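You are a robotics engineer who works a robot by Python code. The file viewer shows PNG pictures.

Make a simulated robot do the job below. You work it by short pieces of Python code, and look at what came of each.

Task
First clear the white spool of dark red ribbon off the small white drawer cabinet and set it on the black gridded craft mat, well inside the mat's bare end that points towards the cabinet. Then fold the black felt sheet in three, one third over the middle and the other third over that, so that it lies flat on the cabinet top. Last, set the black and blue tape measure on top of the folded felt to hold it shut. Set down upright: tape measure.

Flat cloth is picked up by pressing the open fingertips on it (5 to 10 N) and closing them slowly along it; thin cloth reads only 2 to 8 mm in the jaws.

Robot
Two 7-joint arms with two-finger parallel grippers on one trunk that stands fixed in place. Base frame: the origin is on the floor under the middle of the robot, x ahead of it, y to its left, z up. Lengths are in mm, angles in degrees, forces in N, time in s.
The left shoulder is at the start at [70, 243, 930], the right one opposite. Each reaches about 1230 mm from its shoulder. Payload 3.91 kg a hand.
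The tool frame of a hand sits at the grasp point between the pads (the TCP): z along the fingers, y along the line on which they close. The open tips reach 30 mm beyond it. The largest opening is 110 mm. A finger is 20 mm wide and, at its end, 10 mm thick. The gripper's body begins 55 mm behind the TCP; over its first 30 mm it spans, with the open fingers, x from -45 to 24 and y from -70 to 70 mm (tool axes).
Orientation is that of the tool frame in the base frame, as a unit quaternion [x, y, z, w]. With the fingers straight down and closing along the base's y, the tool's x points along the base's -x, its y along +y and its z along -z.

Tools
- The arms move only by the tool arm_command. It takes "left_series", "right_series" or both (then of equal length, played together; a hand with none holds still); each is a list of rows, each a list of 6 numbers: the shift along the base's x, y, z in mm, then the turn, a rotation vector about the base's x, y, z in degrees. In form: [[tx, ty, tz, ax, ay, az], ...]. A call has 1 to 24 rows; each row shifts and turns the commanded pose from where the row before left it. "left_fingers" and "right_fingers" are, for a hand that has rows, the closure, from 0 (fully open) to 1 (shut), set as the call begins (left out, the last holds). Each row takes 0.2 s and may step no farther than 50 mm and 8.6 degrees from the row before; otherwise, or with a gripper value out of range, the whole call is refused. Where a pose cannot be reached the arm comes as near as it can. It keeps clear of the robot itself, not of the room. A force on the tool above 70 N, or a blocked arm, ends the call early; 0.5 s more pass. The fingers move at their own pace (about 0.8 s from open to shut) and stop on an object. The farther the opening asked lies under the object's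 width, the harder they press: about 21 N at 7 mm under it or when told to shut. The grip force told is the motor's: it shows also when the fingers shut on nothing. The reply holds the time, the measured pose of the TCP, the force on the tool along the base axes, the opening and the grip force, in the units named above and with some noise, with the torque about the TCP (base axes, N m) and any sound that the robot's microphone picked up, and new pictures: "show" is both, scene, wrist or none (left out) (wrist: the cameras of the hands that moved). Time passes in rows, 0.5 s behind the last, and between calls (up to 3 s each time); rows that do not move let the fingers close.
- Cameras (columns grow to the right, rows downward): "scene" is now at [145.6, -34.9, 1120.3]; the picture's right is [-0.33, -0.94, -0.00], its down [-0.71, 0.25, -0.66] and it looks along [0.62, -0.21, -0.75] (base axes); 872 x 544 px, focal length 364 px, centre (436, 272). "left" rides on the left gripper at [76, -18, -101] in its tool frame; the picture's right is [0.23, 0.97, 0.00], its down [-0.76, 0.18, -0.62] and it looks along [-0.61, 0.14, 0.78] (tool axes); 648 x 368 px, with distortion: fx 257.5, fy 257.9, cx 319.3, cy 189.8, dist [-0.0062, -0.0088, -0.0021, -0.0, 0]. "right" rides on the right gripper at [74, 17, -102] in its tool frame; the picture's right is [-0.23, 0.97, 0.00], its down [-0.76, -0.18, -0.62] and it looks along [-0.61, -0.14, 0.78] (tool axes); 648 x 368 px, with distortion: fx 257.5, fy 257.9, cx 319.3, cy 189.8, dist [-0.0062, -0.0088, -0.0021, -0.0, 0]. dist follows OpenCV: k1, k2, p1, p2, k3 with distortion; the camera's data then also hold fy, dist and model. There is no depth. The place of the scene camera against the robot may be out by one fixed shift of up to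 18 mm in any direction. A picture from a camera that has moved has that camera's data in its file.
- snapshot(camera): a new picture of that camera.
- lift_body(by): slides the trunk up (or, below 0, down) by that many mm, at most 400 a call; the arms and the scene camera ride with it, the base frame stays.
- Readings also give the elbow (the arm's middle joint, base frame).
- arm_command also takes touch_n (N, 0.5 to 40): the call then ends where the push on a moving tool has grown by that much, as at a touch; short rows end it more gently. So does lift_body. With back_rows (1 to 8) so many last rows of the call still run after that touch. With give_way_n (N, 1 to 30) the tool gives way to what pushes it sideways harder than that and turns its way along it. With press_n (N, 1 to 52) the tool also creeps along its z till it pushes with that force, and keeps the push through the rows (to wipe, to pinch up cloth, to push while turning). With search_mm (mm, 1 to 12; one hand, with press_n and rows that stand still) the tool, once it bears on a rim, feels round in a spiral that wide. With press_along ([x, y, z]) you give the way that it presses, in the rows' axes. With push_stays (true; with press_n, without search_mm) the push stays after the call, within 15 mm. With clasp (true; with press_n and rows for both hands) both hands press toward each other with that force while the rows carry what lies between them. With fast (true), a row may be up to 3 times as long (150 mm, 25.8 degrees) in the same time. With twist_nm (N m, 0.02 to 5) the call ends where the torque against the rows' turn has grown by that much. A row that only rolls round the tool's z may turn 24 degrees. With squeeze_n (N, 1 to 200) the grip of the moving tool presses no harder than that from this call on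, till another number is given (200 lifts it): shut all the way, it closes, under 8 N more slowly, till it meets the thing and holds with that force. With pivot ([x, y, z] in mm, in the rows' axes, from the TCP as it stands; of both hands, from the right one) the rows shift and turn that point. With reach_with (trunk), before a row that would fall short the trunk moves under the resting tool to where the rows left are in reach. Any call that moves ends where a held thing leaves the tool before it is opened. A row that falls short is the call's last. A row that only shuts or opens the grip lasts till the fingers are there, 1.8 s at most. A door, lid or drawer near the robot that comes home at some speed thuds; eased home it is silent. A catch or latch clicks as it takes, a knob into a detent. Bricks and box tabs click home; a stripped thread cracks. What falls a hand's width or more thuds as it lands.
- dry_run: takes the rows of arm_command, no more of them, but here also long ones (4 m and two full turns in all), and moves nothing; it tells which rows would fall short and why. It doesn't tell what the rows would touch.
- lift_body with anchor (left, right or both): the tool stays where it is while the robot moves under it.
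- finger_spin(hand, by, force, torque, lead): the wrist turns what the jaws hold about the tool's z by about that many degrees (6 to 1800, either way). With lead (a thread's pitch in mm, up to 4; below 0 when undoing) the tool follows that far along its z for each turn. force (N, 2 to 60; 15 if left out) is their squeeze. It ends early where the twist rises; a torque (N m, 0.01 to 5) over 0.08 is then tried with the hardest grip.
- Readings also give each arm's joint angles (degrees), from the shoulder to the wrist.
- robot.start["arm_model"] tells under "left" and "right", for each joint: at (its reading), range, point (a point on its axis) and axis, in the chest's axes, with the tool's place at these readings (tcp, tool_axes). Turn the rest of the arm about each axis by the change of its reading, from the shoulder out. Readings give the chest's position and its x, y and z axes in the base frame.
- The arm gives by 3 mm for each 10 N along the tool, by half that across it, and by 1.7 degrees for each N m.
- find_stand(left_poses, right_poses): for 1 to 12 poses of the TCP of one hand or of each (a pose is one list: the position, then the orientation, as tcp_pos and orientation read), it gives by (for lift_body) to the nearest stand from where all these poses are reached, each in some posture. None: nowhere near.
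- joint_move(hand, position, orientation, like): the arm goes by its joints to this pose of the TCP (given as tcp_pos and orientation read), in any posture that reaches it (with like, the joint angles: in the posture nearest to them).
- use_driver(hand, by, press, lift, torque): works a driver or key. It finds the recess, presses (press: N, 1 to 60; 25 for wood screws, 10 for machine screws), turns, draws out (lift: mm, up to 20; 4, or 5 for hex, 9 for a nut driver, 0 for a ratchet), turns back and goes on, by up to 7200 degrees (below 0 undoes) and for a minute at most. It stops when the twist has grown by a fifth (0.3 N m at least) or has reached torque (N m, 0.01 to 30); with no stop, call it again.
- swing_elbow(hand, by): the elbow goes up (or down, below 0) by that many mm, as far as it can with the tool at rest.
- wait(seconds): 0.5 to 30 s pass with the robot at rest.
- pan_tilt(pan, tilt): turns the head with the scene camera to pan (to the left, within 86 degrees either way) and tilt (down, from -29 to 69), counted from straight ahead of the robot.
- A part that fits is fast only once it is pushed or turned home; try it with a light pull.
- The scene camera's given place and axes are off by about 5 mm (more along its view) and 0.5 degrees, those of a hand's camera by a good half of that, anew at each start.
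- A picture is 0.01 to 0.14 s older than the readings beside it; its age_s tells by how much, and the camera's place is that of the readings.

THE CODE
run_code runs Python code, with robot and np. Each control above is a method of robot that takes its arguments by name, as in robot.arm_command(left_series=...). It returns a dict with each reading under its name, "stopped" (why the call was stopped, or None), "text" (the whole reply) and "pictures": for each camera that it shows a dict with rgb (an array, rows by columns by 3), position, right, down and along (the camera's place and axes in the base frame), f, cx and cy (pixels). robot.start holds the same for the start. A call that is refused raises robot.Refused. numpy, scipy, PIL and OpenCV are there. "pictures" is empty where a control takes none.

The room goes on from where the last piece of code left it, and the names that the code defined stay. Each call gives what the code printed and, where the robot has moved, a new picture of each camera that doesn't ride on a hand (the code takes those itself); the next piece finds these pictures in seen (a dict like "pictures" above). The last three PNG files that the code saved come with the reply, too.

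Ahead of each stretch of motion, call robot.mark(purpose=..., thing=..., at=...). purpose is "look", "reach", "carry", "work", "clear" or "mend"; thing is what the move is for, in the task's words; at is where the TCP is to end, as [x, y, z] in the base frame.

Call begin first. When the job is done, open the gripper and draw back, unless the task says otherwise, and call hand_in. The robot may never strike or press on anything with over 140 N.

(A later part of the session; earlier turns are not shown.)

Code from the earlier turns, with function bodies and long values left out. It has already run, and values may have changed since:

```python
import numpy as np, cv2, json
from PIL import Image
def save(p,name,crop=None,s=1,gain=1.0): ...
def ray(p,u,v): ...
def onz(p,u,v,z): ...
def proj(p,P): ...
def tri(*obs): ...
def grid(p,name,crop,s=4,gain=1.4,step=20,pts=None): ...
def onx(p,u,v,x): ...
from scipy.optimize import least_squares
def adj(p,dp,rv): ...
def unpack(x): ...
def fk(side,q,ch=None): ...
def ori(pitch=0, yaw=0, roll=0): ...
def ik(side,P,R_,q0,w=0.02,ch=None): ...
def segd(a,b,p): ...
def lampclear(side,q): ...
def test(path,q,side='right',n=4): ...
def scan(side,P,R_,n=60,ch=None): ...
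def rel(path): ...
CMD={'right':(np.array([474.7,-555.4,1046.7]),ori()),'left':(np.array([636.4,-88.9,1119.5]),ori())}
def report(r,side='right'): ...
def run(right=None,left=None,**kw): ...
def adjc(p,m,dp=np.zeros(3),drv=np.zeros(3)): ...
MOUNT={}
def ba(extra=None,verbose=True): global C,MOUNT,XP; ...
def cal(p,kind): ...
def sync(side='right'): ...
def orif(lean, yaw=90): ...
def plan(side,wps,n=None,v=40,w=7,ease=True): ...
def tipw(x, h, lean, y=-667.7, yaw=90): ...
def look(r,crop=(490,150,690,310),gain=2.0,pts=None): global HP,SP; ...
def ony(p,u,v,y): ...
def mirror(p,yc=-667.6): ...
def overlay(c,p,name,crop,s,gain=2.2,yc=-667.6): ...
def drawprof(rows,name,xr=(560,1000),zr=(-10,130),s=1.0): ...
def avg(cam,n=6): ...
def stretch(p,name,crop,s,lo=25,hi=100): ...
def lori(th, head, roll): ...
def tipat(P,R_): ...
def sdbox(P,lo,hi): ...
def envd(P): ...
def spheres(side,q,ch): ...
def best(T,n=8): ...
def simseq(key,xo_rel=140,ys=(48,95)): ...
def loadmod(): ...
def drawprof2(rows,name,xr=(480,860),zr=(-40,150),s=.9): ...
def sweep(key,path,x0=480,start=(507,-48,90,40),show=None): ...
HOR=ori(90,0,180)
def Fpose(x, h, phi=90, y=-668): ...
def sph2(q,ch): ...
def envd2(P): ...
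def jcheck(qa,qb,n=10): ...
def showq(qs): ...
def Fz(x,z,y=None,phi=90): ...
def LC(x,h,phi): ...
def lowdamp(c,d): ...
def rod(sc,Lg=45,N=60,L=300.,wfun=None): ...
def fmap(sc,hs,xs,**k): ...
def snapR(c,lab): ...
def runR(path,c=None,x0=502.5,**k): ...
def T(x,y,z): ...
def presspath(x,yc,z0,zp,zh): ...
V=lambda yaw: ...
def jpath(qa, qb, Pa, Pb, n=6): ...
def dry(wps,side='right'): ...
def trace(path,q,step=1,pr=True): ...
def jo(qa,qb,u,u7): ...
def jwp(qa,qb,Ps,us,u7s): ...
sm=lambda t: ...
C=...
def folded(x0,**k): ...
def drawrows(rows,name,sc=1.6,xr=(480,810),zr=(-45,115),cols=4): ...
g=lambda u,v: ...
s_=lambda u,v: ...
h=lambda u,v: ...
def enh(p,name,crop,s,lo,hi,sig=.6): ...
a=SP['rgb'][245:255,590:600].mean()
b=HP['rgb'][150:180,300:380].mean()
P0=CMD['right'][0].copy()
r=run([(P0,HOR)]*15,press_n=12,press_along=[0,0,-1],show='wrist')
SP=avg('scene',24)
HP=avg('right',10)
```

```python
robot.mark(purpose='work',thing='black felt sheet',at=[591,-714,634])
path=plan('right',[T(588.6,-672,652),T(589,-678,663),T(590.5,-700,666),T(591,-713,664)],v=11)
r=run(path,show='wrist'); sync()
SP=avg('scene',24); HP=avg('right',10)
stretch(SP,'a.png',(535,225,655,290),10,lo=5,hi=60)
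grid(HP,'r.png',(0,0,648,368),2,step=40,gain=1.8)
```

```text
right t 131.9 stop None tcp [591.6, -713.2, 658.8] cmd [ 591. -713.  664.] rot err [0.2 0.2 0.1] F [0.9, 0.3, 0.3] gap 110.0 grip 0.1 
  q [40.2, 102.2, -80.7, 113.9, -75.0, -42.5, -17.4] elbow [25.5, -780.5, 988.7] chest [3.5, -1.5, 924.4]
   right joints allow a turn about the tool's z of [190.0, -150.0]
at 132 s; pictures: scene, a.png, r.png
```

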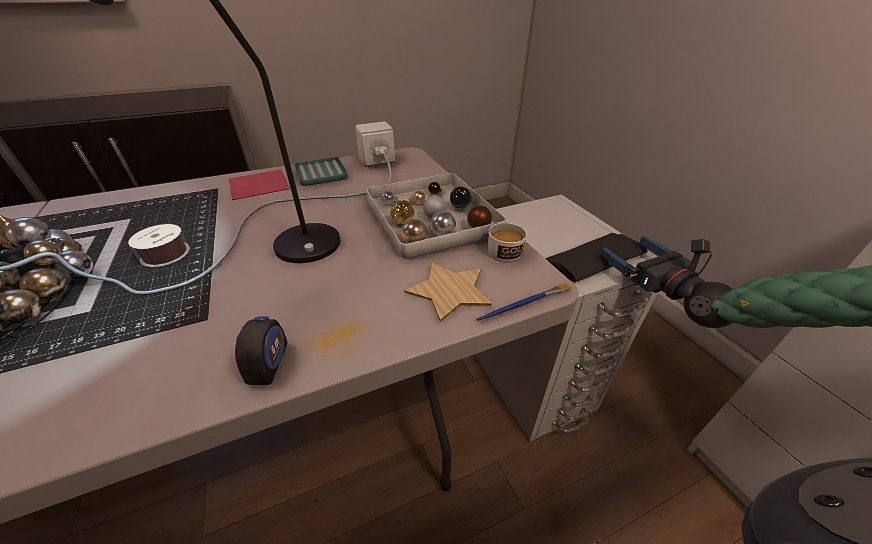

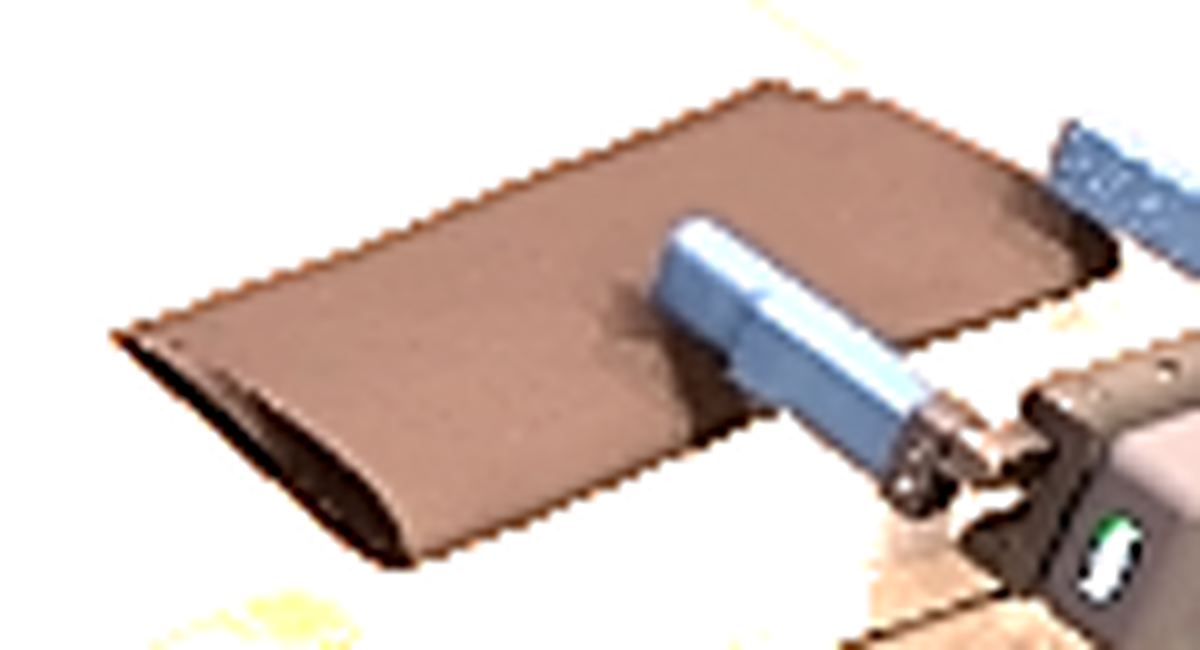

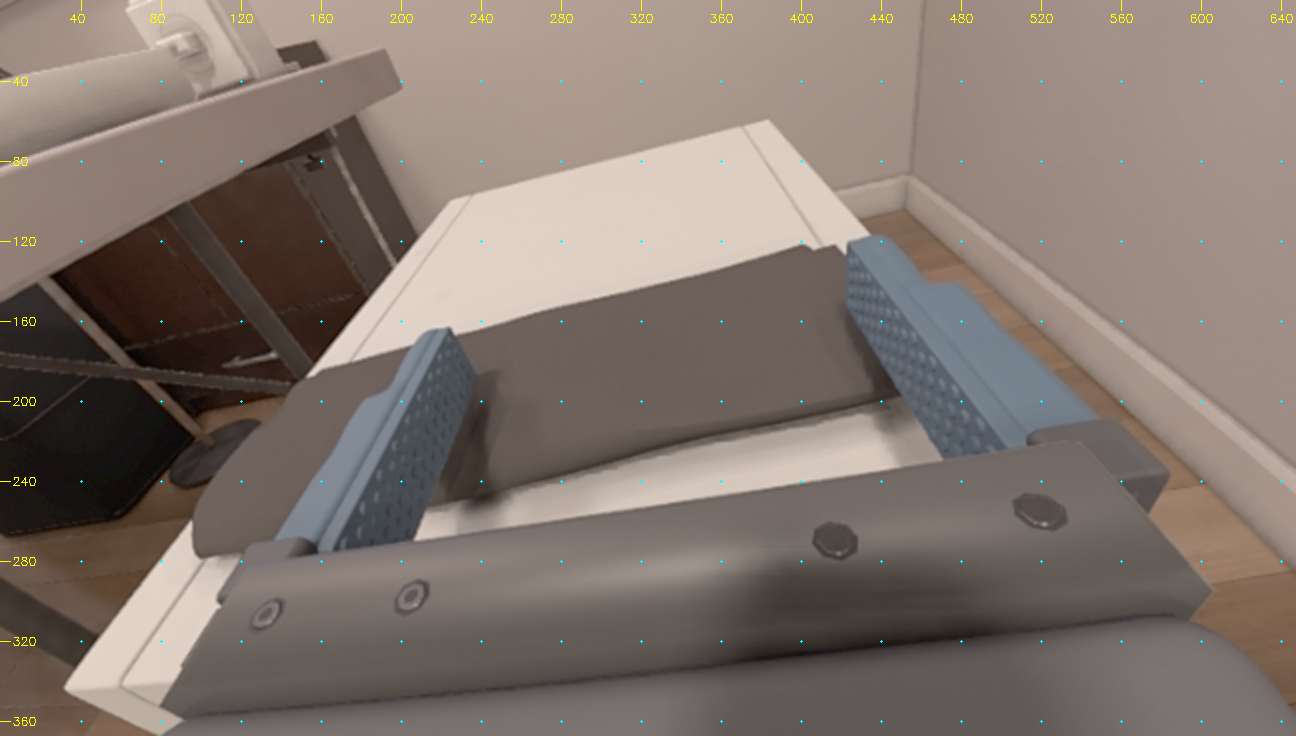

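```python
yr,yl=-713.5,-629.5; zp=631.0; zh=662
pp_=[CMD['right'],T(591.5,yr,652),T(591.5,yr,642),T(591.5,yr,636),T(591.5,yr,zp+1),T(591.5,yr,zp),T(591.5,yr,zp),T(591.5,yr,zp),T(591.5,yr,zp+8),T(591.5,yr+1,zh-8),T(591,yr+10,zh),T(590,-684,zh+2),T(589,-658,zh+2),T(588,yl-9,zh),T(588,yl,zh-9),T(588,yl,643),T(588,yl,636),T(588,yl,zp+1),T(588,yl,zp),T(588,yl,zp),T(588,yl,zp)]
r=run(pp_,show='wrist'); print(r['right_ft_torque'])
SP=avg('scene',24); HP=avg('right',10)
stretch(SP,'a.png',(535,225,655,290),10,lo=5,hi=60)
grid(HP,'r.png',(0,0,648,368),2,step=40,gain=1.8)
```

```text
right t 136.0 stop None tcp [588.3, -629.5, 634.5] cmd [ 588.  -629.5  631. ] rot err [ 0.7 -0.1  0.2] F [-0.9, -1.3, 11.5] gap 109.4 grip 0.1 
  q [37.7, 98.4, -80.4, 120.4, -67.0, -47.9, -29.6] elbow [47.5, -781.7, 960.6] chest [3.0, 0.4, 923.7]
   left_mean force [-0.43, -0.25, 0.29]
   right_mean force [0.41, -0.57, 11.97]
   right joints allow a turn about the tool's z of [200.0, -140.0]
[0.5, -0.03, -0.02]
at 136 s; pictures: scene, a.png, r.png
```

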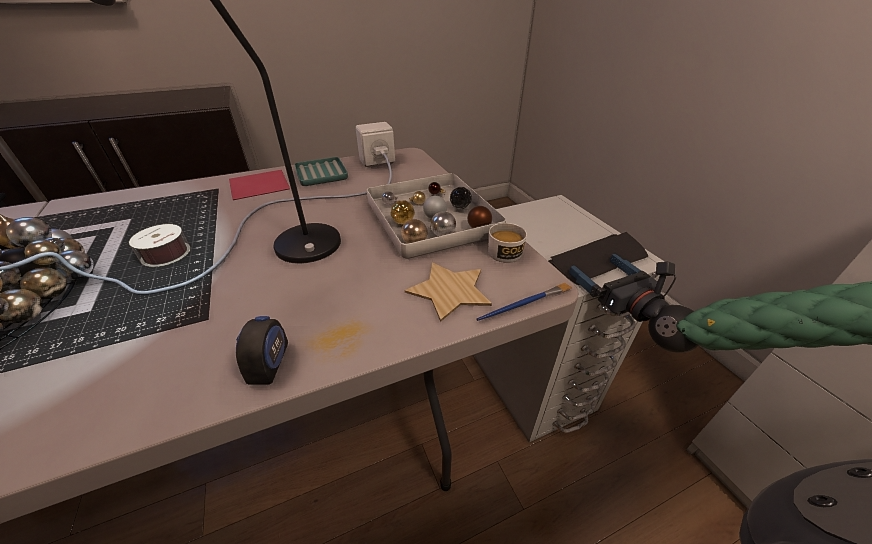

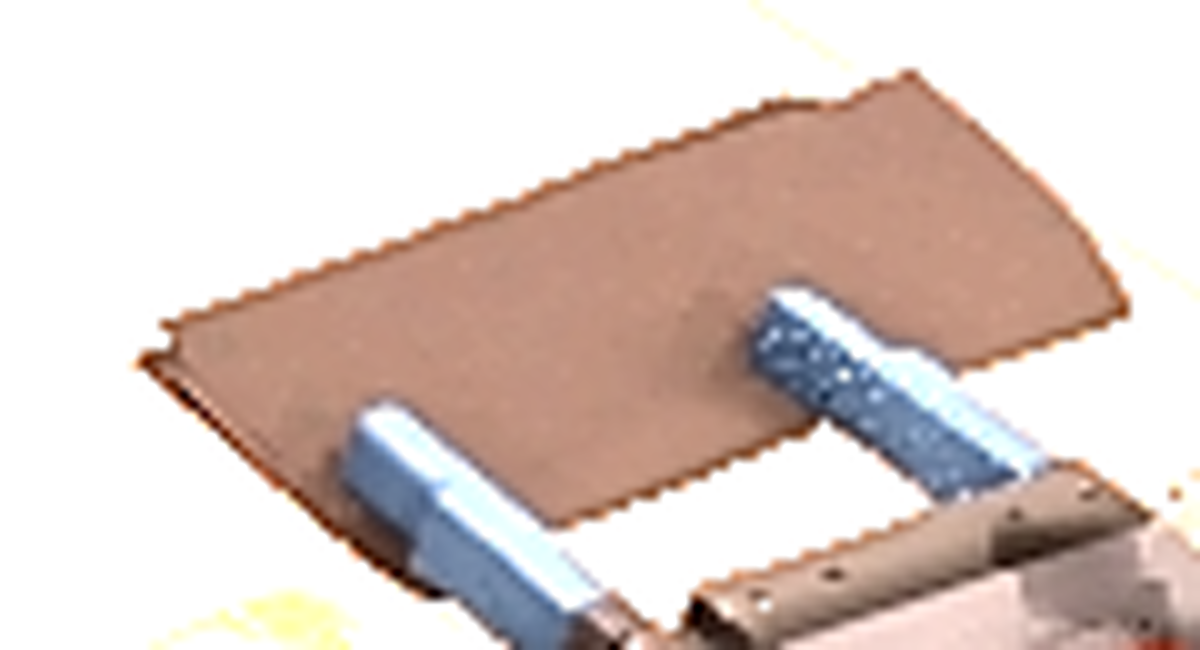

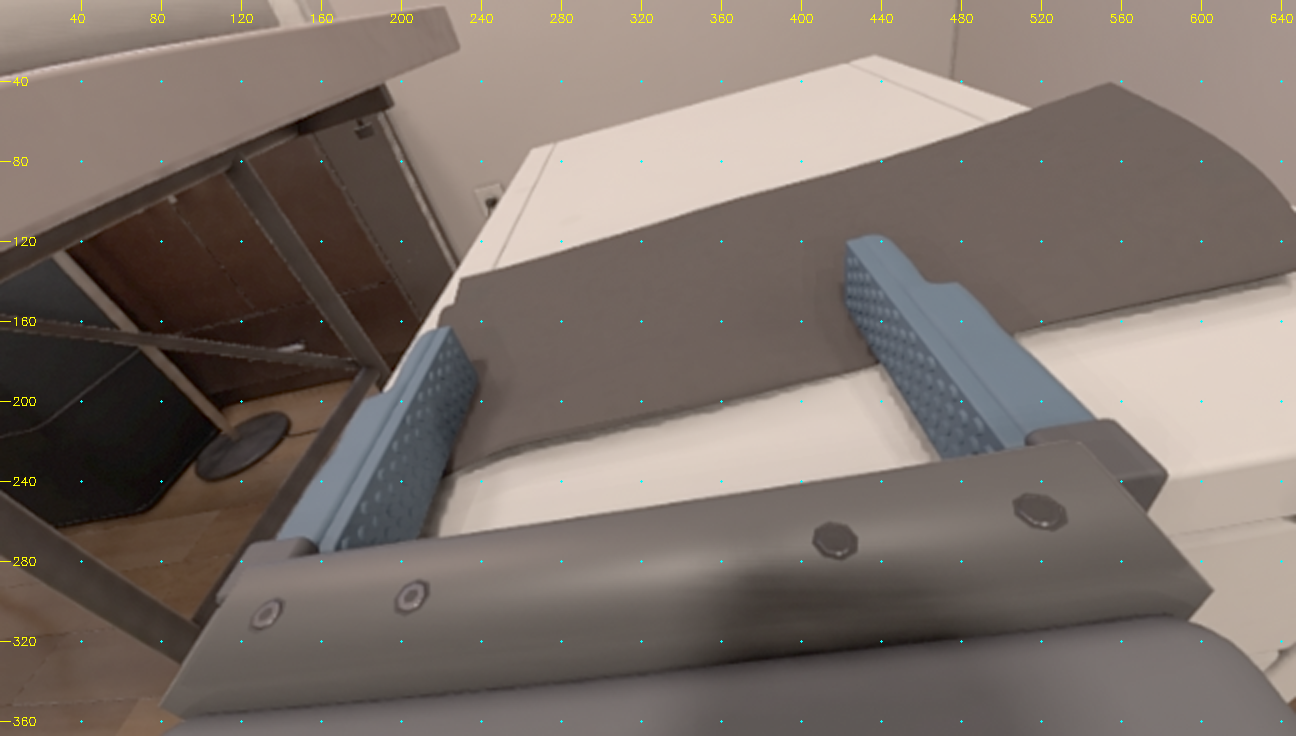

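```python
LP=robot.snapshot(camera='left')['pictures']['left']
LP=dict(LP); LP['rgb']=np.mean([robot.snapshot(camera='left')['pictures']['left']['rgb'] for _ in range(8)],0)
print(proj(LP,(515,50,775)),proj(SP,(515,50,775)), MOUNT, list(C.keys()))
grid(LP,'l.png',(0,0,648,368),2,step=40,gain=1.3)
grid(SP,'a.png',(215,300,315,400),10,gain=1.8,step=10)
```

```text
Traceback (most recent call last):
  File "code112", line 3, in <module>
    print(proj(LP,(515,50,775)),proj(SP,(515,50,775)), MOUNT, list(C.keys()))
                                                                   ^^^^^^
AttributeError: 'numpy.ndarray' object has no attribute 'keys'
at 136 s; pictures: none, as the robot has not moved
```

```python
print(proj(LP,(515,50,775)),proj(SP,(515,50,775)), MOUNT)
pics={k:v for k,v in globals().items() if isinstance(v,dict) and 'rgb' in v and 'position' in v}
for k,v in pics.items():
    uv=proj(v,(515,50,775)); d=np.array([515,50,775])-np.array(v['position'])
    if d@np.array(v['along'])>0 and 0<uv[0]<v['rgb'].shape[1] and 0<uv[1]<v['rgb'].shape[0]: print(k,np.round(v['position']),uv.round())
grid(LP,'l.png',(0,0,648,368),2,step=40,gain=1.3)
grid(SP,'a.png',(215,300,315,400),10,gain=1.8,step=10)
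```

```text
[27.84839708 20.79121902] [258.33003397 346.89330675] {'right': array([ 0.11593251, -1.66279161,  2.26870057,  0.24188255,  0.02457887,
        0.10006447]), 'left': array([ 0.0910699 ,  3.88068699, -2.63664461, -0.16308297, -0.11965524,
        0.01504706]), 'scene': array([-3.21233867,  0.11701835, -3.04677967, -0.23864293, -0.0945761 ,
       -0.4741371 ]), 'sh': array([ 4.86147856,  5.37181799, -1.98805718])}
S0 [ 146.  -35. 1120.] [281. 262.]
S1 [ 170.   11. 1172.] [445. 470.]
s [ 150.  -42. 1138.] [251. 353.]
S2 [ 170.   18. 1170.] [448. 469.]
S2c [ 172.   26. 1169.] [454. 468.]
S3 [ 168.   15. 1180.] [447. 474.]
S4 [ 150.  -43. 1146.] [253. 357.]
S5 [ 154.  -33. 1138.] [259. 350.]
SP [ 152.  -32. 1133.] [258. 347.]
SC1 [ 155.  -33. 1137.] [259. 350.]
H2 [ 828. -742.  771.] [476. 362.]
SC2 [ 157.  -32. 1137.] [259. 350.]
SC3 [ 157.  -32. 1134.] [258. 348.]
H4 [ 839. -743.  743.] [490. 365.]
SC4 [ 157.  -32. 1134.] [258. 348.]
S0c [ 150.  -26. 1121.] [289. 260.]
SC5 [ 156.  -32. 1134.] [258. 348.]
SC6 [ 152.  -33. 1134.] [258. 348.]
SC7 [ 153.  -33. 1131.] [257. 346.]
SC8 [ 152.  -33. 1139.] [259. 350.]
SC9 [ 153.  -33. 1138.] [259. 350.]
SC10 [ 152.  -33. 1139.] [260. 350.]
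SC11 [ 153.  -33. 1138.] [259. 350.]
Sa [ 153.  -33. 1138.] [259. 350.]
LP [ 385.  456. 1211.] [28. 21.]
at 136 s; pictures: l.png, a.png
```

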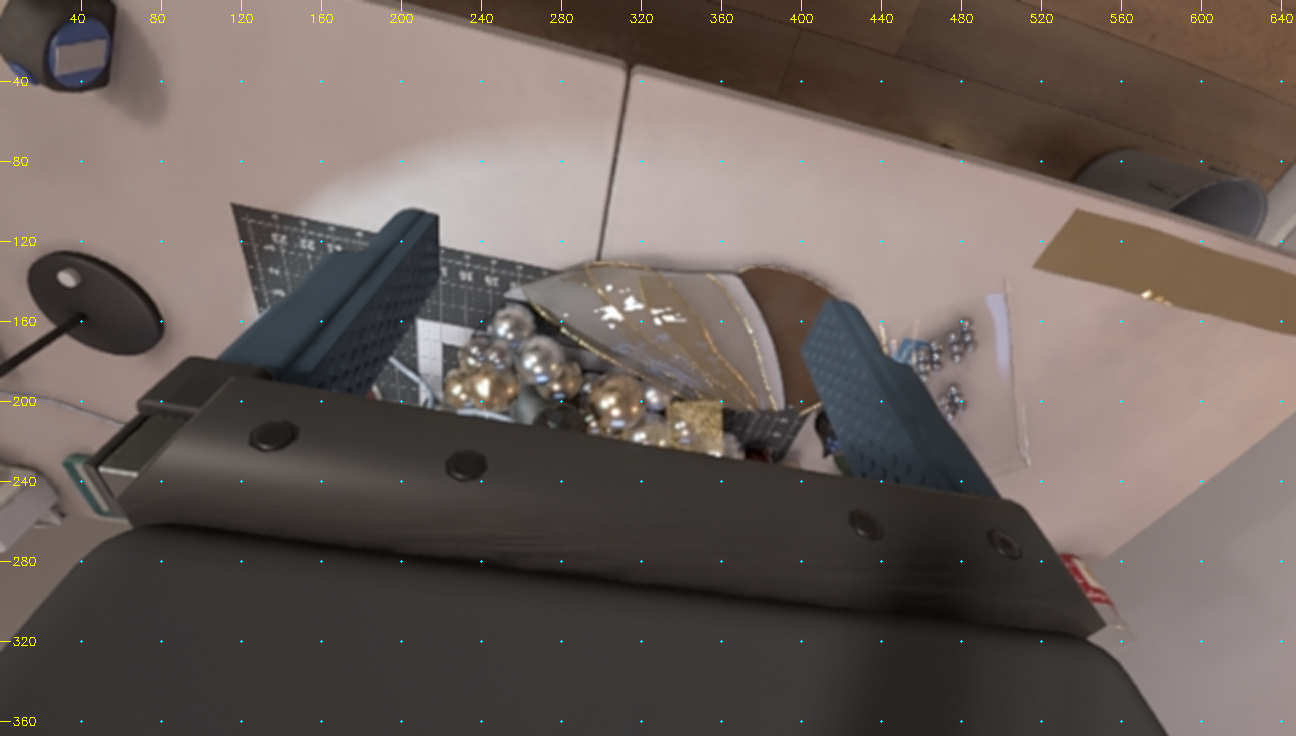

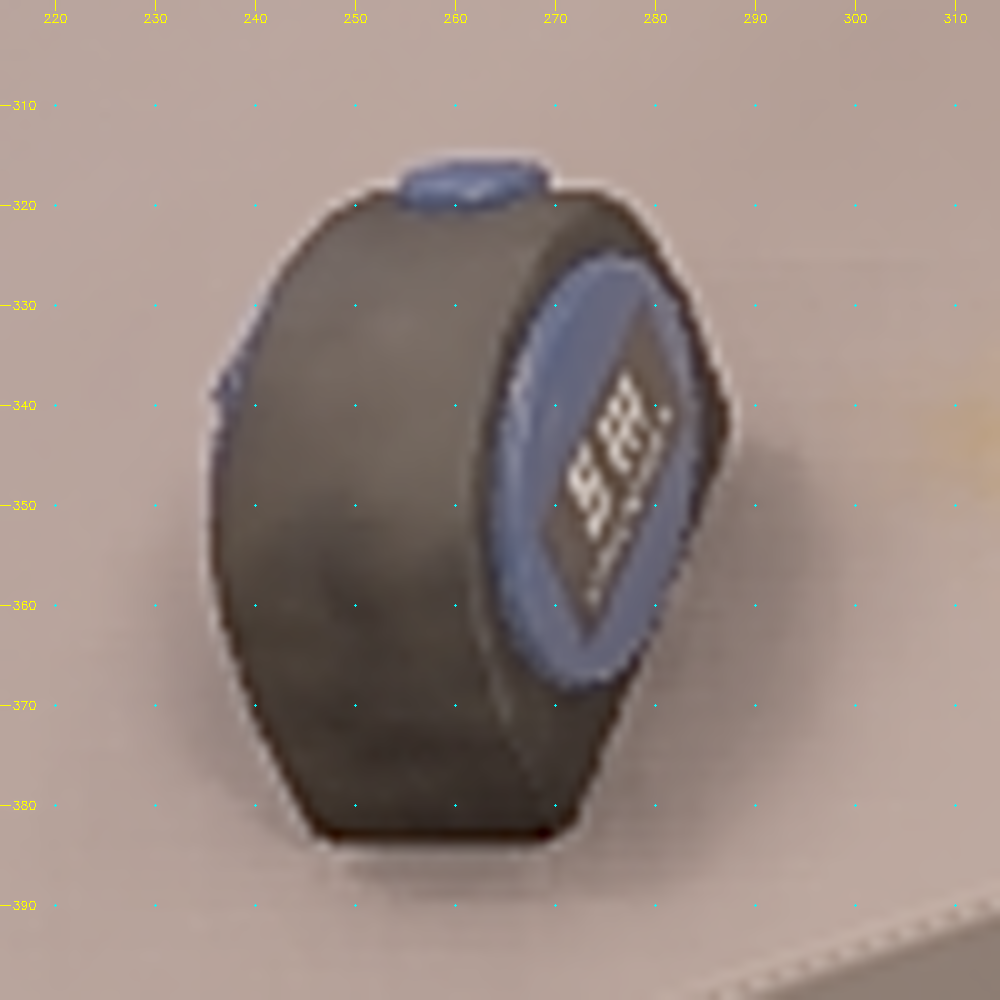

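```python
LPc=cal(LP,'left')
grid(LPc,'l.png',(0,0,80,64),14,step=10,gain=1.8)
t_=lambda u,v:(215+u/10-.5,300+v/10-.5)
print('bottom near edge',onz(SP,*t_(318,840),740).round(1),onz(SP,*t_(562,838),740).round(1),'far right bottom?',onz(SP,*t_(733,425),740).round(1))
for k in ('S1','S3'):
    grid(cal(pics[k],'scene'),k+'.png',(405,425,495,525),9,gain=1.8,step=10)
```

```text
bottom near edge [493.8  74.7 740. ] [482.1  46.7 740. ] far right bottom? [543.6  19.9 740. ]
at 136 s; pictures: l.png, S1.png, S3.png
```

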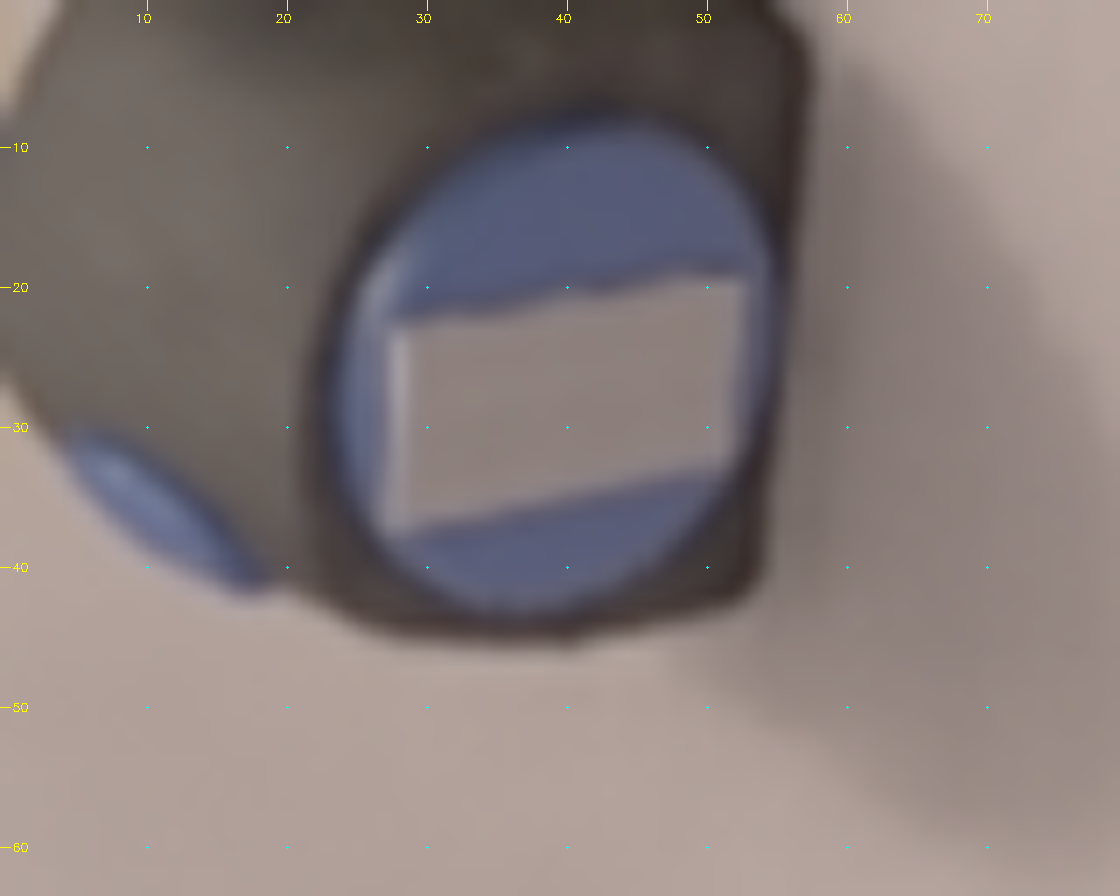

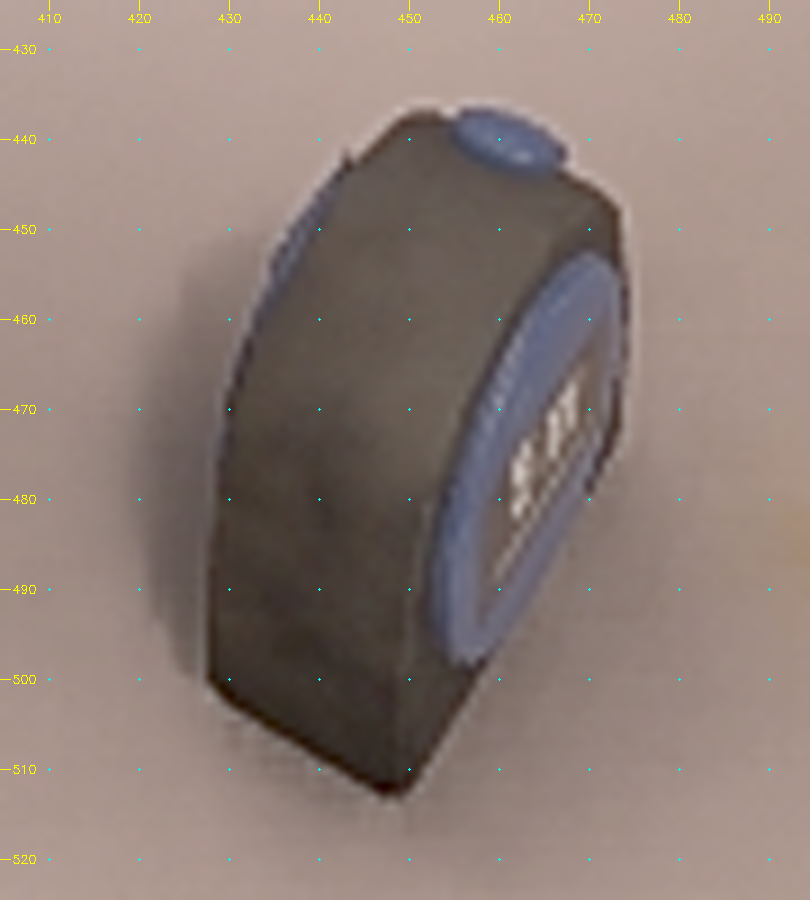

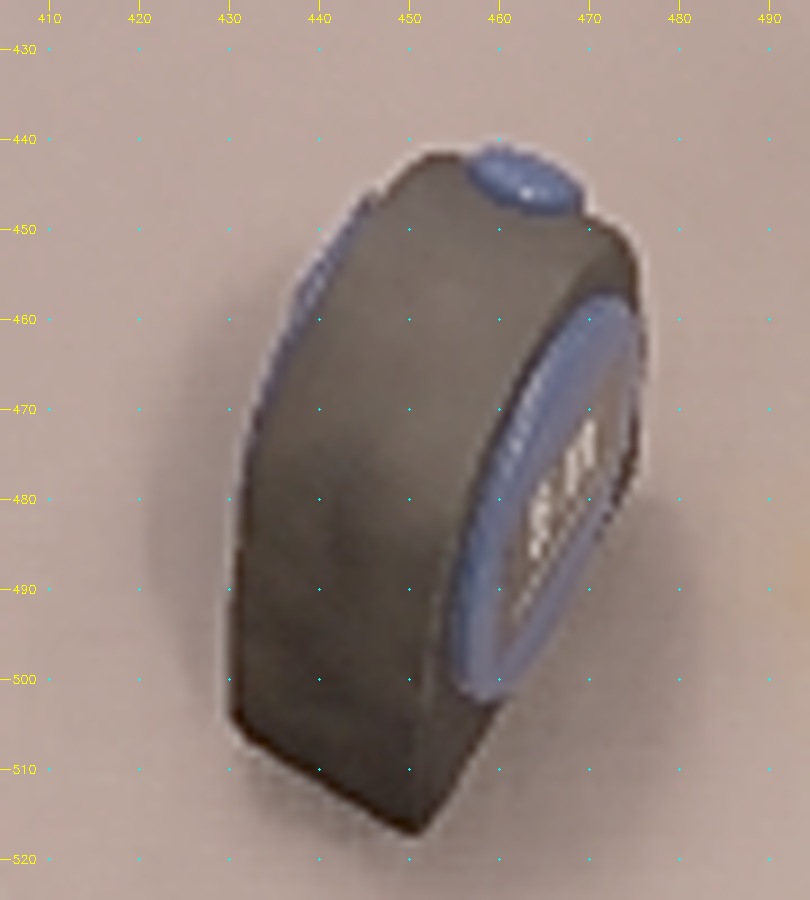

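```python
l_=lambda u,v:(u/14-.5,v/14-.5)
print('left bottom edge',onz(LPc,*l_(810,60),740).round(1),onz(LPc,*l_(765,590),740).round(1))
print('button',tri((LPc,*l_(165,515)),(SP,*t_(475,182))))
S1c=cal(pics['S1'],'scene'); k_=lambda u,v:(405+u/9-.5,425+v/9-.5)
print('S1 bottom',onz(S1c,*k_(210,685),740).round(1),onz(S1c,*k_(400,800),740).round(1),onz(S1c,*k_(620,440),740).round(1))
def bluemask(p,crop):
    x0,y0,x1,y1=crop; im=cv2.resize(p['rgb'][y0:y1,x0:x1].astype(np.float32),None,fx=6,fy=6,interpolation=cv2.INTER_CUBIC)
    m=((im[...,2]-im[...,0])>4).astype(np.uint8); m=cv2.morphologyEx(m,cv2.MORPH_CLOSE,np.ones((5,5),np.uint8))
    return m
def hullpts(p,crop,sel):
    m=bluemask(p,crop); ys,xs=np.nonzero(m); uv=np.c_[crop[0]+(xs+.5)/6-.5,crop[1]+(ys+.5)/6-.5]; uv=uv[sel(uv)]
    return cv2.convexHull(uv.astype(np.float32))[:,0].astype(float)
E1=hullpts(SP,(255,322,290,372),lambda uv:uv[:,1]>323)
E2=hullpts(LPc,(20,4,60,48),lambda uv:uv[:,0]>21)
def res(x,ret=False):
    cx,cy,cz,hd,R_,t=x; a=np.radians(hd); ax=np.array([np.cos(a),np.sin(a),0]); n=np.array([-np.sin(a),np.cos(a),0]); out=[]
    for p,E,s in ((SP,E1,-1),(LPc,E2,1)):
        c=np.array([cx,cy,cz])+s*n*t/2
        for u,v in E:
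            o,d=ray(p,u,v); X=o+d*((c-o)@n)/(d@n); out.append((np.linalg.norm(X-c)-R_)*abs(d@n)/np.linalg.norm(d))
    return np.array(out)
sol=least_squares(res,[518,48,778,-25,28,36]); print(sol.x.round(1),np.std(sol.fun).round(2))
cx,cy,cz,hd,R_,t=sol.x; a=np.radians(hd); ax=np.array([np.cos(a),np.sin(a),0]); n=np.array([-np.sin(a),np.cos(a),0]); c=np.array([cx,cy,cz])
for u,v in [(390,328),(748,275),(728,465),(388,535)]:
    o,d=ray(LPc,*l_(u,v)); X=o+d*((c+n*(t/2+2)-o)@n)/(d@n); print('clip',round((X-c)@ax,1),round(X[2],1))
```

```text
left bottom edge [495.2  69.6 740. ] [553.7  45.6 740. ]
button (array([536.2,  37.1, 802.3]), [0.3, 0.3])
S1 bottom [495.4  75.3 740. ] [482.7  47.1 740. ] [543.3  20.3 740. ]
[521.   43.3 766.8 -22.1  29.4  22.3] 0.55
clip -10.2 792.3
clip -8.9 744.2
clip 13.6 745.2
clip 12.7 791.8
at 136 s; pictures: none, as the robot has not moved
```

```python
TP=np.array([518.5,45.5,783.]); TY=157
qn=np.array(r['right_joint angles'],float); CHn=np.array(r['chest position'])
qa,e=ik('right',np.array([588,-630,672.]),HOR,qn,ch=CHn)
Pb=np.array([630,-625,820.])
qb,e=ik('right',Pb,V(177),np.array([55,90,-55,105,-90,90,15.]),ch=CHn); print(qa.round(),qb.round(),e)
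us=np.array([.1,.2,.3,.42,.55,.7,.85])
Ps=[(588+42*u,-630+5*u,z) for u,z in zip(us,[692,710,727,746,765,786,805])]
wps=[T(588,-630,668)]+jwp(qa,qb,Ps,us,us)+[(Pb,V(177))]
path=plan('right',wps,v=22,w=7.5)
rows=np.array(rel(path)); print(len(rows),np.linalg.norm(rows[:,:3],axis=1).round(),np.linalg.norm(rows[:,3:],axis=1).round(1))
qe,mn=trace(path,qn,2)
nxt=[(np.array(p,float),V(y)) for p,y in [((600,-540,880),175),((560,-350,905),170),((530,-120,905),162),((520,30,885),157),(TP+[0,0,70],157),(TP,157)]]
qe,mn=trace(nxt,qe,1)
print(robot.dry_run(right_series=rel(path+nxt))['text'])
```

```text
[ 39. 101. -78. 122. -64. -45. -31.] [ 63.  83. -51. 106. -90. 103.  25.] 0.0032672054305701325
17 [ 7. 16. 20. 17. 14. 14. 14. 13. 12. 12. 12. 11. 10.  9.  8.  5.  2.] [0.  0.  2.7 7.3 7.3 7.3 7.3 7.3 7.3 7.3 7.3 7.3 7.3 7.3 7.3 5.5 2.5]
0 [ 588. -630.  631.] [ 38.  98. -80. 119. -67. -47. -30.] 0.0 clear [133.  -1. 190. 149.  13. 136.] elb [  49. -779.  957.]
2 [ 588. -630.  655.] [ 38.  99. -79. 121. -66. -46. -31.] 0.0 clear [125.  12. 179. 149.  37. 137.] elb [  39. -778.  970.]
4 [ 592. -630.  692.] [ 40. 104. -75. 122. -67. -30. -25.] 0.0 clear [119.  40. 165. 147.  83. 143.] elb [  13. -772. 1003.]
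6 [ 599. -629.  719.] [ 43. 106. -70. 121. -70.  -8. -17.] 0.0 clear [117.  76. 158. 145. 125. 148.] elb [  -6. -767. 1020.]
8 [ 605. -628.  744.] [ 41. 107. -60. 119. -70.  13. -11.] 0.0 clear [116.  95. 155. 144. 167. 150.] elb [  -3. -765. 1031.]
10 [ 612. -627.  768.] [ 37. 105. -49. 116. -75.  34.  -1.] 0.0 clear [117. 113. 153. 143. 184. 147.] elb [  17. -768. 1030.]
12 [ 618. -626.  789.] [ 35. 100. -38. 113. -80.  57.   9.] 0.0 clear [121. 131. 151. 143. 200. 140.] elb [  51. -775.  998.]
14 [ 624. -626.  807.] [ 38.  90. -31. 110. -87.  83.  17.] 0.0 clear [125. 150. 149. 144. 215. 136.] elb [ 104. -779.  929.]
16 [ 629. -625.  818.] [ 45.  81. -31. 106. -92. 103.  24.] 0.0 clear [129. 165. 148. 146. 228. 145.] elb [ 160. -770.  876.]
0 [ 600. -540.  880.] [ 53.  76. -30. 114. -88. 115.  39.] 0.0 clear [116. 228.  95.  90. 281. 155.] elb [ 201. -760.  861.]
1 [ 560. -350.  905.] [ 73.  66. -48. 127. -79. 115.  70.] 0.0 clear [133. 279. 108.  91. 312. 192.] elb [ 306. -723.  878.]
2 [ 530. -120.  905.] [ 82.  41. -58. 130. -77. 114. 108.] 0.0 clear [132. 213. 157. 128. 259. 372.] elb [ 492. -571.  882.]
3 [520.  30. 885.] [ 84.  24. -65. 125. -82. 112. 124.] 0.0 clear [ 89. 228.  66.  47. 305. 533.] elb [ 572. -430.  884.]
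4 [518.  46. 853.] [ 82.  23. -67. 125. -85. 110. 124.] 0.0 clear [ 70. 214.  51.  26. 295. 543.] elb [ 574. -419.  865.]
5 [518.  46. 783.] [ 77.  24. -71. 126. -92. 108. 123.] 0.0 clear [ 11. 172.  46.  -4. 253. 529.] elb [ 563. -430.  824.]
every row is in reach
at 136 s; pictures: scene
```

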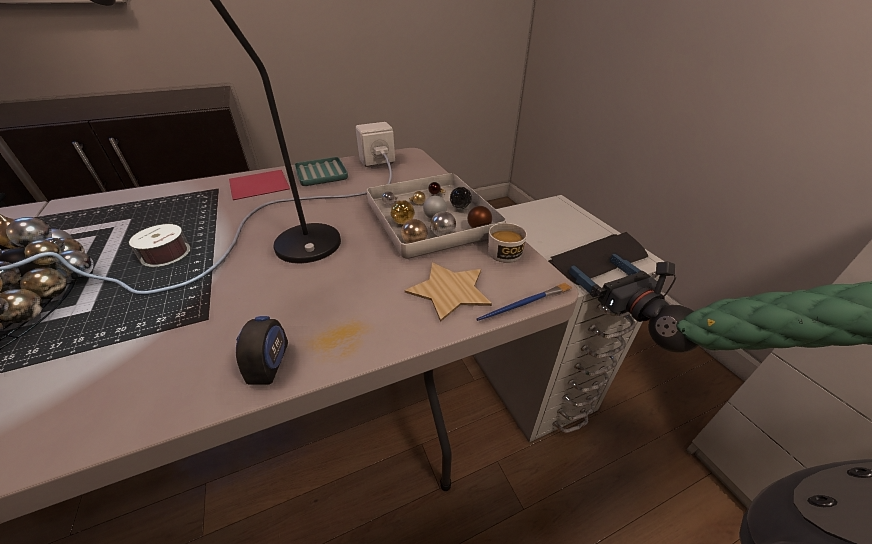

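```python
for yaw in (157,-23):
    S_=scan('right',TP,V(yaw),n=50,ch=CHn)
    print('yaw',yaw,len(S_))
    for q in S_[::3]+S_[-1:]:
        t,A,PP,RR=sph2(q,CHn); print(q.round(),fk('right',q,CHn)[2][3].round(),(envd2(PP)-RR).min(1).round(),round(lampclear('right',q)))
```

```text
yaw 157 13
[  70.   22.  -64.  126.   85. -115.  -58.] [ 556. -408.  765.] [-30. 134.  49. -31. 222. 547.] 188
[ 70.  22. -64. 126. -95. 115. 122.] [ 556. -408.  765.] [-30. 134.  49. -31. 222. 547.] 188
[ 97.  27. -91. 126. -84.  88. 122.] [ 560. -453.  986.] [ 11. 319. 155. 146. 388. 507.] 187
[ 136.   13. -130.  126.  -59.   48.  108.] [ 452. -333. 1294.] [ 11. 530. 194. 327. 614. 599.] 206
[ 154.   -7. -147.  126.  -17.   29.   70.] [ 326. -149. 1392.] [ 11. 530. 194. 327. 614. 788.] 208
[ 154.   -7. -147.  126.  -17.   29.   70.] [ 326. -149. 1392.] [ 11. 530. 194. 327. 614. 788.] 208
yaw -23 20
[  70.   22.  -64.  126.   85. -115.  122.] [ 556. -408.  765.] [-30. 134.  49. -31. 222. 547.] 188
[  70.   22.  -64.  126.   85. -115.  122.] [ 556. -408.  765.] [-30. 134.  49. -31. 222. 547.] 188
[ 73.  23. -67. 126. -94. 112. -57.] [ 559. -417.  785.] [-10. 145.  46. -27. 231. 540.] 187
[ 90.  27. -84. 126. -86.  94. -57.] [ 565. -451.  932.] [ 11. 267. 110.  98. 339. 510.] 187
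[104.  27. -98. 126.  99. -81. 121.] [ 552. -449. 1044.] [ 11. 376. 191. 193. 444. 507.] 189
[ 120.   23. -113.  126.  107.  -66.  117.] [ 518. -416. 1167.] [ 11. 498. 211. 283. 570. 527.] 196
[ 144.    6. -137.  126.  132.  -39.   98.] [ 407. -271. 1345.] [ 11. 530. 211. 325. 614. 662.] 208
[ 150.   -2. -143.  126.  149.  -32.   84.] [ 359. -200. 1379.] [ 11. 530. 211. 325. 614. 736.] 208
at 136 s; pictures: none, as the robot has not moved
```

```python
def jcheck2(qa,qb,n=10):
    for u in np.linspace(0,1,n+1):
        q=qa*(1-u)+qb*u; t,A,P,R_=sph2(q,CHn); d=envd2(P)-R_
        print(round(u,1),t.round(),A[:,2].round(2),'clear',d.min(1).round(),'lamp',round(lampclear('right',q)),'elb',fk('right',q,CHn)[2][3].round())
PH=TP+[0,0,95]
qh,e=ik('right',PH,V(TY),np.array([112,24,-94,125,-76,80,119.]),ch=CHn); print(qh.round(),e,fk('right',qh,CHn)[2][3].round())
for q0 in (np.array([45,81,-31,106,-92,103,24.]),qb,np.array([80,80,-68,106,-90,103,25.])):
    q0,e=ik('right',Pb,V(177),q0,ch=CHn); print(q0.round()); jcheck2(q0,qh)
trace([(PH,V(TY)),(TP+[0,0,50],V(TY)),(TP,V(TY))],qh)
```

```text
[112.  27. -95. 124. -70.  84. 118.] 0.0009420786173148839 [ 528. -453. 1110.]
[ 46.  80. -31. 106. -93. 107.  25.]
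0.0 [ 630. -625.  820.] [ 0.  0. -1.] clear [129. 168. 148. 146. 231. 148.] lamp 520 elb [ 172. -767.  868.]
0.1 [ 659. -548.  812.] [ 0.03  0.09 -1.  ] clear [ 63. 155.  67.  80. 229. 161.] lamp 445 elb [ 217. -754.  848.]
0.2 [ 681. -464.  815.] [ 0.04  0.16 -0.99] clear [ 52. 153. -13.  42. 251. 180.] lamp 365 elb [ 266. -735.  838.]
0.3 [ 693. -379.  826.] [ 0.05  0.21 -0.98] clear [ 41. 187.   2.  52. 272. 203.] lamp 284 elb [ 316. -712.  840.]
0.4 [ 693. -294.  842.] [ 0.04  0.25 -0.97] clear [ 55. 239. -10.  40. 261. 231.] lamp 205 elb [ 366. -685.  853.]
0.5 [ 682. -213.  859.] [ 0.02  0.26 -0.96] clear [ 72. 236.   7.  87. 266. 269.] lamp 136 elb [ 412. -654.  876.]
0.6 [ 659. -139.  875.] [ 0.01  0.26 -0.97] clear [ 88. 251.  25. 147. 289. 314.] lamp 91 elb [ 452. -619.  910.]
0.7 [629. -75. 886.] [-0.01  0.22 -0.97] clear [101. 283.  79. 162. 328. 360.] lamp 92 elb [ 486. -581.  952.]
0.8 [593. -21. 890.] [-0.02  0.17 -0.99] clear [109. 327. 140. 187. 380. 407.] lamp 124 elb [ 510. -541. 1000.]
0.9 [555.  19. 887.] [-0.01  0.09 -1.  ] clear [110. 381. 194. 224. 440. 452.] lamp 159 elb [ 525. -498. 1054.]
1.0 [518.  46. 878.] [ 0.  0. -1.] clear [106. 441. 238. 266. 506. 495.] lamp 181 elb [ 528. -453. 1110.]
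[ 63.  83. -51. 106. -90. 103.  25.]
0.0 [ 630. -625.  820.] [-0. -0. -1.] clear [129. 168. 148. 146. 231. 144.] lamp 520 elb [ 164. -771.  901.]
0.1 [ 661. -545.  817.] [ 0.03  0.07 -1.  ] clear [ 66. 161.  65.  80. 235. 156.] lamp 441 elb [ 213. -759.  887.]
0.2 [ 683. -463.  822.] [ 0.04  0.12 -0.99] clear [ 58. 163.  -7.  45. 260. 174.] lamp 360 elb [ 264. -741.  882.]
0.3 [ 693. -379.  834.] [ 0.04  0.17 -0.98] clear [ 51. 195.   7.  55. 308. 196.] lamp 280 elb [ 314. -719.  887.]
0.4 [ 693. -298.  848.] [ 0.04  0.2  -0.98] clear [ 64. 253.  -1.  42. 305. 224.] lamp 204 elb [ 362. -692.  900.]
0.5 [ 681. -220.  862.] [ 0.03  0.21 -0.98] clear [ 78. 278.  13.  83. 310. 261.] lamp 137 elb [ 406. -661.  921.]
0.6 [ 660. -149.  875.] [ 0.01  0.2  -0.98] clear [ 92. 290.  28. 141. 329. 305.] lamp 94 elb [ 445. -626.  949.]
0.7 [631. -85. 884.] [ 0.    0.18 -0.98] clear [102. 315.  71. 185. 360. 352.] lamp 90 elb [ 478. -587.  983.]
0.8 [596. -31. 888.] [-0.01  0.13 -0.99] clear [109. 350. 132. 206. 401. 400.] lamp 122 elb [ 503. -545. 1022.]
0.9 [558.  13. 886.] [-0.01  0.07 -1.  ] clear [110. 392. 188. 233. 451. 448.] lamp 159 elb [ 520. -500. 1065.]
1.0 [518.  46. 878.] [ 0.  0. -1.] clear [106. 441. 238. 266. 506. 495.] lamp 181 elb [ 528. -453. 1110.]
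[ 79.  84. -69. 106. -88. 100.  25.]
0.0 [ 630. -625.  820.] [-0. -0. -1.] clear [129. 168. 148. 146. 231. 143.] lamp 520 elb [ 160. -772.  920.]
0.1 [ 662. -545.  824.] [ 0.02  0.05 -1.  ] clear [ 70. 170.  65.  81. 244. 155.] lamp 438 elb [ 212. -760.  916.]
0.2 [ 684. -464.  833.] [ 0.04  0.08 -1.  ] clear [ 67. 176.   2.  50. 271. 172.] lamp 357 elb [ 263. -743.  919.]
0.3 [ 694. -382.  845.] [ 0.05  0.11 -0.99] clear [ 66. 206.  15.  63. 316. 194.] lamp 279 elb [ 313. -721.  928.]
0.4 [ 693. -303.  858.] [ 0.04  0.14 -0.99] clear [ 77. 258.  12.  49. 346. 221.] lamp 204 elb [ 359. -695.  943.]
0.5 [ 682. -228.  870.] [ 0.04  0.15 -0.99] clear [ 89. 318.  24.  82. 351. 258.] lamp 140 elb [ 401. -663.  962.]
0.6 [ 662. -158.  879.] [ 0.03  0.14 -0.99] clear [ 99. 328.  35. 134. 367. 301.] lamp 96 elb [ 438. -628.  986.]
0.7 [633. -95. 886.] [ 0.02  0.13 -0.99] clear [106. 347.  67. 191. 390. 348.] lamp 90 elb [ 470. -589. 1014.]
0.8 [599. -39. 888.] [ 0.01  0.1  -1.  ] clear [110. 373. 125. 222. 423. 396.] lamp 121 elb [ 496. -547. 1044.]
0.9 [560.   8. 885.] [ 0.    0.05 -1.  ] clear [110. 404. 183. 242. 462. 446.] lamp 159 elb [ 516. -501. 1076.]
1.0 [518.  46. 878.] [ 0.  0. -1.] clear [106. 441. 238. 266. 506. 495.] lamp 181 elb [ 528. -453. 1110.]
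0 [518.  46. 878.] [112.  27. -95. 124. -70.  84. 118.] 0.0 clear [106. 441. 238. 266. 506. 495.] elb [ 528. -453. 1110.]
1 [518.  46. 833.] [110.  27. -97. 126. -75.  81. 119.] 0.0 clear [ 61. 419. 217. 238. 485. 501.] elb [ 538. -451. 1087.]
2 [518.  46. 783.] [ 107.   26. -100.  126.  -80.   79.  121.] 0.0 clear [ 11. 394. 194. 206. 461. 508.] elb [ 548. -446. 1061.]
at 136 s; pictures: none, as the robot has not moved
```

```python
def jmin(qa,qb,n=30):
    D=[];L=[]
    for u in np.linspace(0,1,n+1):
        q=qa*(1-u)+qb*u; t,A,P,R_=sph2(q,CHn); D.append((envd2(P)-R_).min(1)); L.append(lampclear('right',q))
    return np.min(D,0).round(),round(min(L))
PH=TP+[0,0,100]
qh,e=ik('right',PH,V(TY),qh,ch=CHn)
for P_,ph in [((570,-630,820),90),((560,-620,880),90),((540,-610,900),90),((560,-620,880),75),((560,-620,900),45),((520,-600,900),45)]:
    pth=plan('right',[T(588,-630,672),(P_,ori(ph,0,180))],v=25,w=6)
    q0,_=trace(pth,qn,pr=False); print(P_,ph,q0.round(),jmin(q0,qh))
pth=plan('right',[T(588,-630,672),T(560,-620,880)],v=25,w=6); q0,_=trace(pth,qn,pr=False); jcheck2(q0,qh)
```

```text
(570, -630, 820) 90 [ 43. 112. -69. 129. -54. -35. -33.] (array([-18., 101., -19., -52., 161., 135.]), 115)
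(560, -620, 880) 90 [ 43. 117. -64. 132. -47. -32. -35.] (array([ 20., 148., -29., -23., 211., 135.]), 130)
(540, -610, 900) 90 [ 44. 120. -63. 135. -46. -31. -34.] (array([ 29., 162., -13., -12., 226., 135.]), 140)
(560, -620, 880) 75 [ 31. 123. -52. 132. -28. -21. -43.] (array([ 10., 148.,   3., -24., 213., 135.]), 141)
(560, -620, 900) 45 [  7. 144. -36. 127.  -8.   4. -42.] (array([-31., 102., -14., -15., 169., 135.]), 134)
(520, -600, 900) 45 [ 12. 146. -40. 132.  -8.   2. -42.] (array([-22., 115.,   1.,  -0., 184., 135.]), 139)
0.0 [ 560. -620.  880.] [ 1. -0.  0.] clear [155. 221. 176. 167. 263. 179.] lamp 572 elb [ -69. -736. 1091.]
0.1 [ 598. -545.  847.] [ 0.97  0.22 -0.06] clear [104. 171. 101.  97. 220. 151.] lamp 489 elb [ -27. -764. 1021.]
0.2 [ 627. -456.  830.] [ 0.88  0.46 -0.11] clear [ 62. 148.  55.  61. 215. 137.] lamp 396 elb [  32. -778.  962.]
0.3 [ 644. -361.  826.] [ 0.73  0.67 -0.16] clear [ 22. 172. -29. -10. 259. 136.] lamp 301 elb [ 104. -779.  918.]
0.4 [ 646. -267.  831.] [ 0.53  0.82 -0.23] clear [ 20. 226. -22. -15. 284. 148.] lamp 215 elb [ 183. -767.  894.]
0.5 [ 634. -180.  839.] [ 0.3   0.89 -0.33] clear [ 25. 249.   4.  55. 296. 173.] lamp 153 elb [ 265. -742.  889.]
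0.6 [ 611. -106.  848.] [ 0.09  0.87 -0.48] clear [ 34. 268.  42. 107. 307. 211.] lamp 130 elb [ 343. -704.  904.]
0.7 [584. -47. 856.] [-0.07  0.76 -0.65] clear [ 46. 290.  78. 138. 325. 268.] lamp 139 elb [ 413. -655.  938.]
0.8 [557.  -4. 862.] [-0.14  0.56 -0.82] clear [ 62. 321. 130. 172. 364. 341.] lamp 143 elb [ 469. -596.  987.]
0.9 [535.  26. 870.] [-0.12  0.29 -0.95] clear [ 84. 374. 187. 216. 428. 418.] lamp 157 elb [ 508. -528. 1047.]
1.0 [518.  46. 883.] [-0. -0. -1.] clear [111. 444. 239. 270. 508. 494.] lamp 180 elb [ 527. -453. 1112.]
at 136 s; pictures: none, as the robot has not moved
```

```python
for Pb in (np.array([585,-630,860.]),np.array([570,-630,880.])):
    qb,e=ik('right',Pb,V(177),np.array([66,88,-52,113,-88,103,25.]),ch=CHn); print(qa.round(),qb.round(),e)
    us=np.array([.1,.2,.3,.42,.55,.7,.85])
    Ps=[(588+(Pb[0]-588)*u,-630,672+(Pb[2]-672)*(1-(1-u)**1.25)) for u in us]
    wps=[T(588,-630,668)]+jwp(qa,qb,Ps,us,us)+[(Pb,V(177))]
    path=plan('right',wps,v=24,w=7.8)
    qe,mn=trace(path,qn,4); print(len(path)-1,qe.round(),jmin(qe,qh),jmin(qb,qh))
    print(robot.dry_run(right_series=rel(path))['text'])
```

```text
[ 39. 101. -78. 122. -64. -45. -31.] [ 66.  88. -52. 109. -86. 104.  25.] 0.00057964519086238
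0 [ 588. -630.  631.] [ 38.  98. -80. 119. -67. -47. -30.] 0.0 clear [133.  -1. 190. 149.  13. 136.] elb [  49. -779.  957.]
4 [ 588. -630.  695.] [ 40. 105. -75. 122. -67. -30. -25.] 0.0 clear [119.  45. 166. 147.  87. 144.] elb [   8. -771. 1009.]
8 [ 587. -630.  763.] [ 43. 110. -61. 121. -68.  14. -12.] 0.0 clear [119. 113. 164. 147. 175. 156.] elb [ -24. -759. 1047.]
12 [ 586. -630.  823.] [ 32. 107. -36. 116. -73.  53.   7.] 0.0 clear [138. 165. 165. 150. 221. 154.] elb [  18. -761. 1061.]
16 [ 585. -630.  858.] [  3. 108.  -4. 110. -73.  81.  20.] 0.0 clear [154. 205. 169. 158. 257. 162.] elb [  94. -753. 1093.]
17 [  1. 110.  -2. 109. -72.  82.  21.] (array([-24.,  87., -16., -41., 150., 136.]), 105) (array([ 77., 193.,  17.,  39., 254., 138.]), 101)
every row is in reach
[ 39. 101. -78. 122. -64. -45. -31.] [ 67.  89. -51. 111. -84. 106.  25.] 0.0007494529875233098
0 [ 588. -630.  631.] [ 38.  98. -80. 119. -67. -47. -30.] 0.0 clear [133.  -1. 190. 149.  13. 136.] elb [  49. -779.  957.]
4 [ 586. -630.  698.] [ 40. 105. -75. 122. -67. -30. -25.] 0.0 clear [119.  48. 166. 147.  89. 145.] elb [   7. -770. 1011.]
8 [ 581. -630.  773.] [ 44. 111. -61. 121. -67.  14. -12.] 0.0 clear [121. 122. 166. 148. 182. 159.] elb [ -32. -756. 1053.]
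12 [ 575. -630.  839.] [ 31. 110. -35. 117. -70.  52.   6.] 0.0 clear [146. 181. 171. 154. 234. 162.] elb [   6. -753. 1085.]
16 [ 570. -630.  878.] [  6. 115.  -9. 111. -67.  77.  18.] 0.0 clear [166. 225. 180. 167. 275. 183.] elb [  79. -732. 1148.]
17 [  4. 116.  -8. 111. -67.  78.  18.] (array([-23.,  93.,  -7., -39., 154., 135.]), 108) (array([ 91., 208.,  29.,  48., 268., 137.]), 106)
every row is in reach
at 136 s; pictures: scene
```

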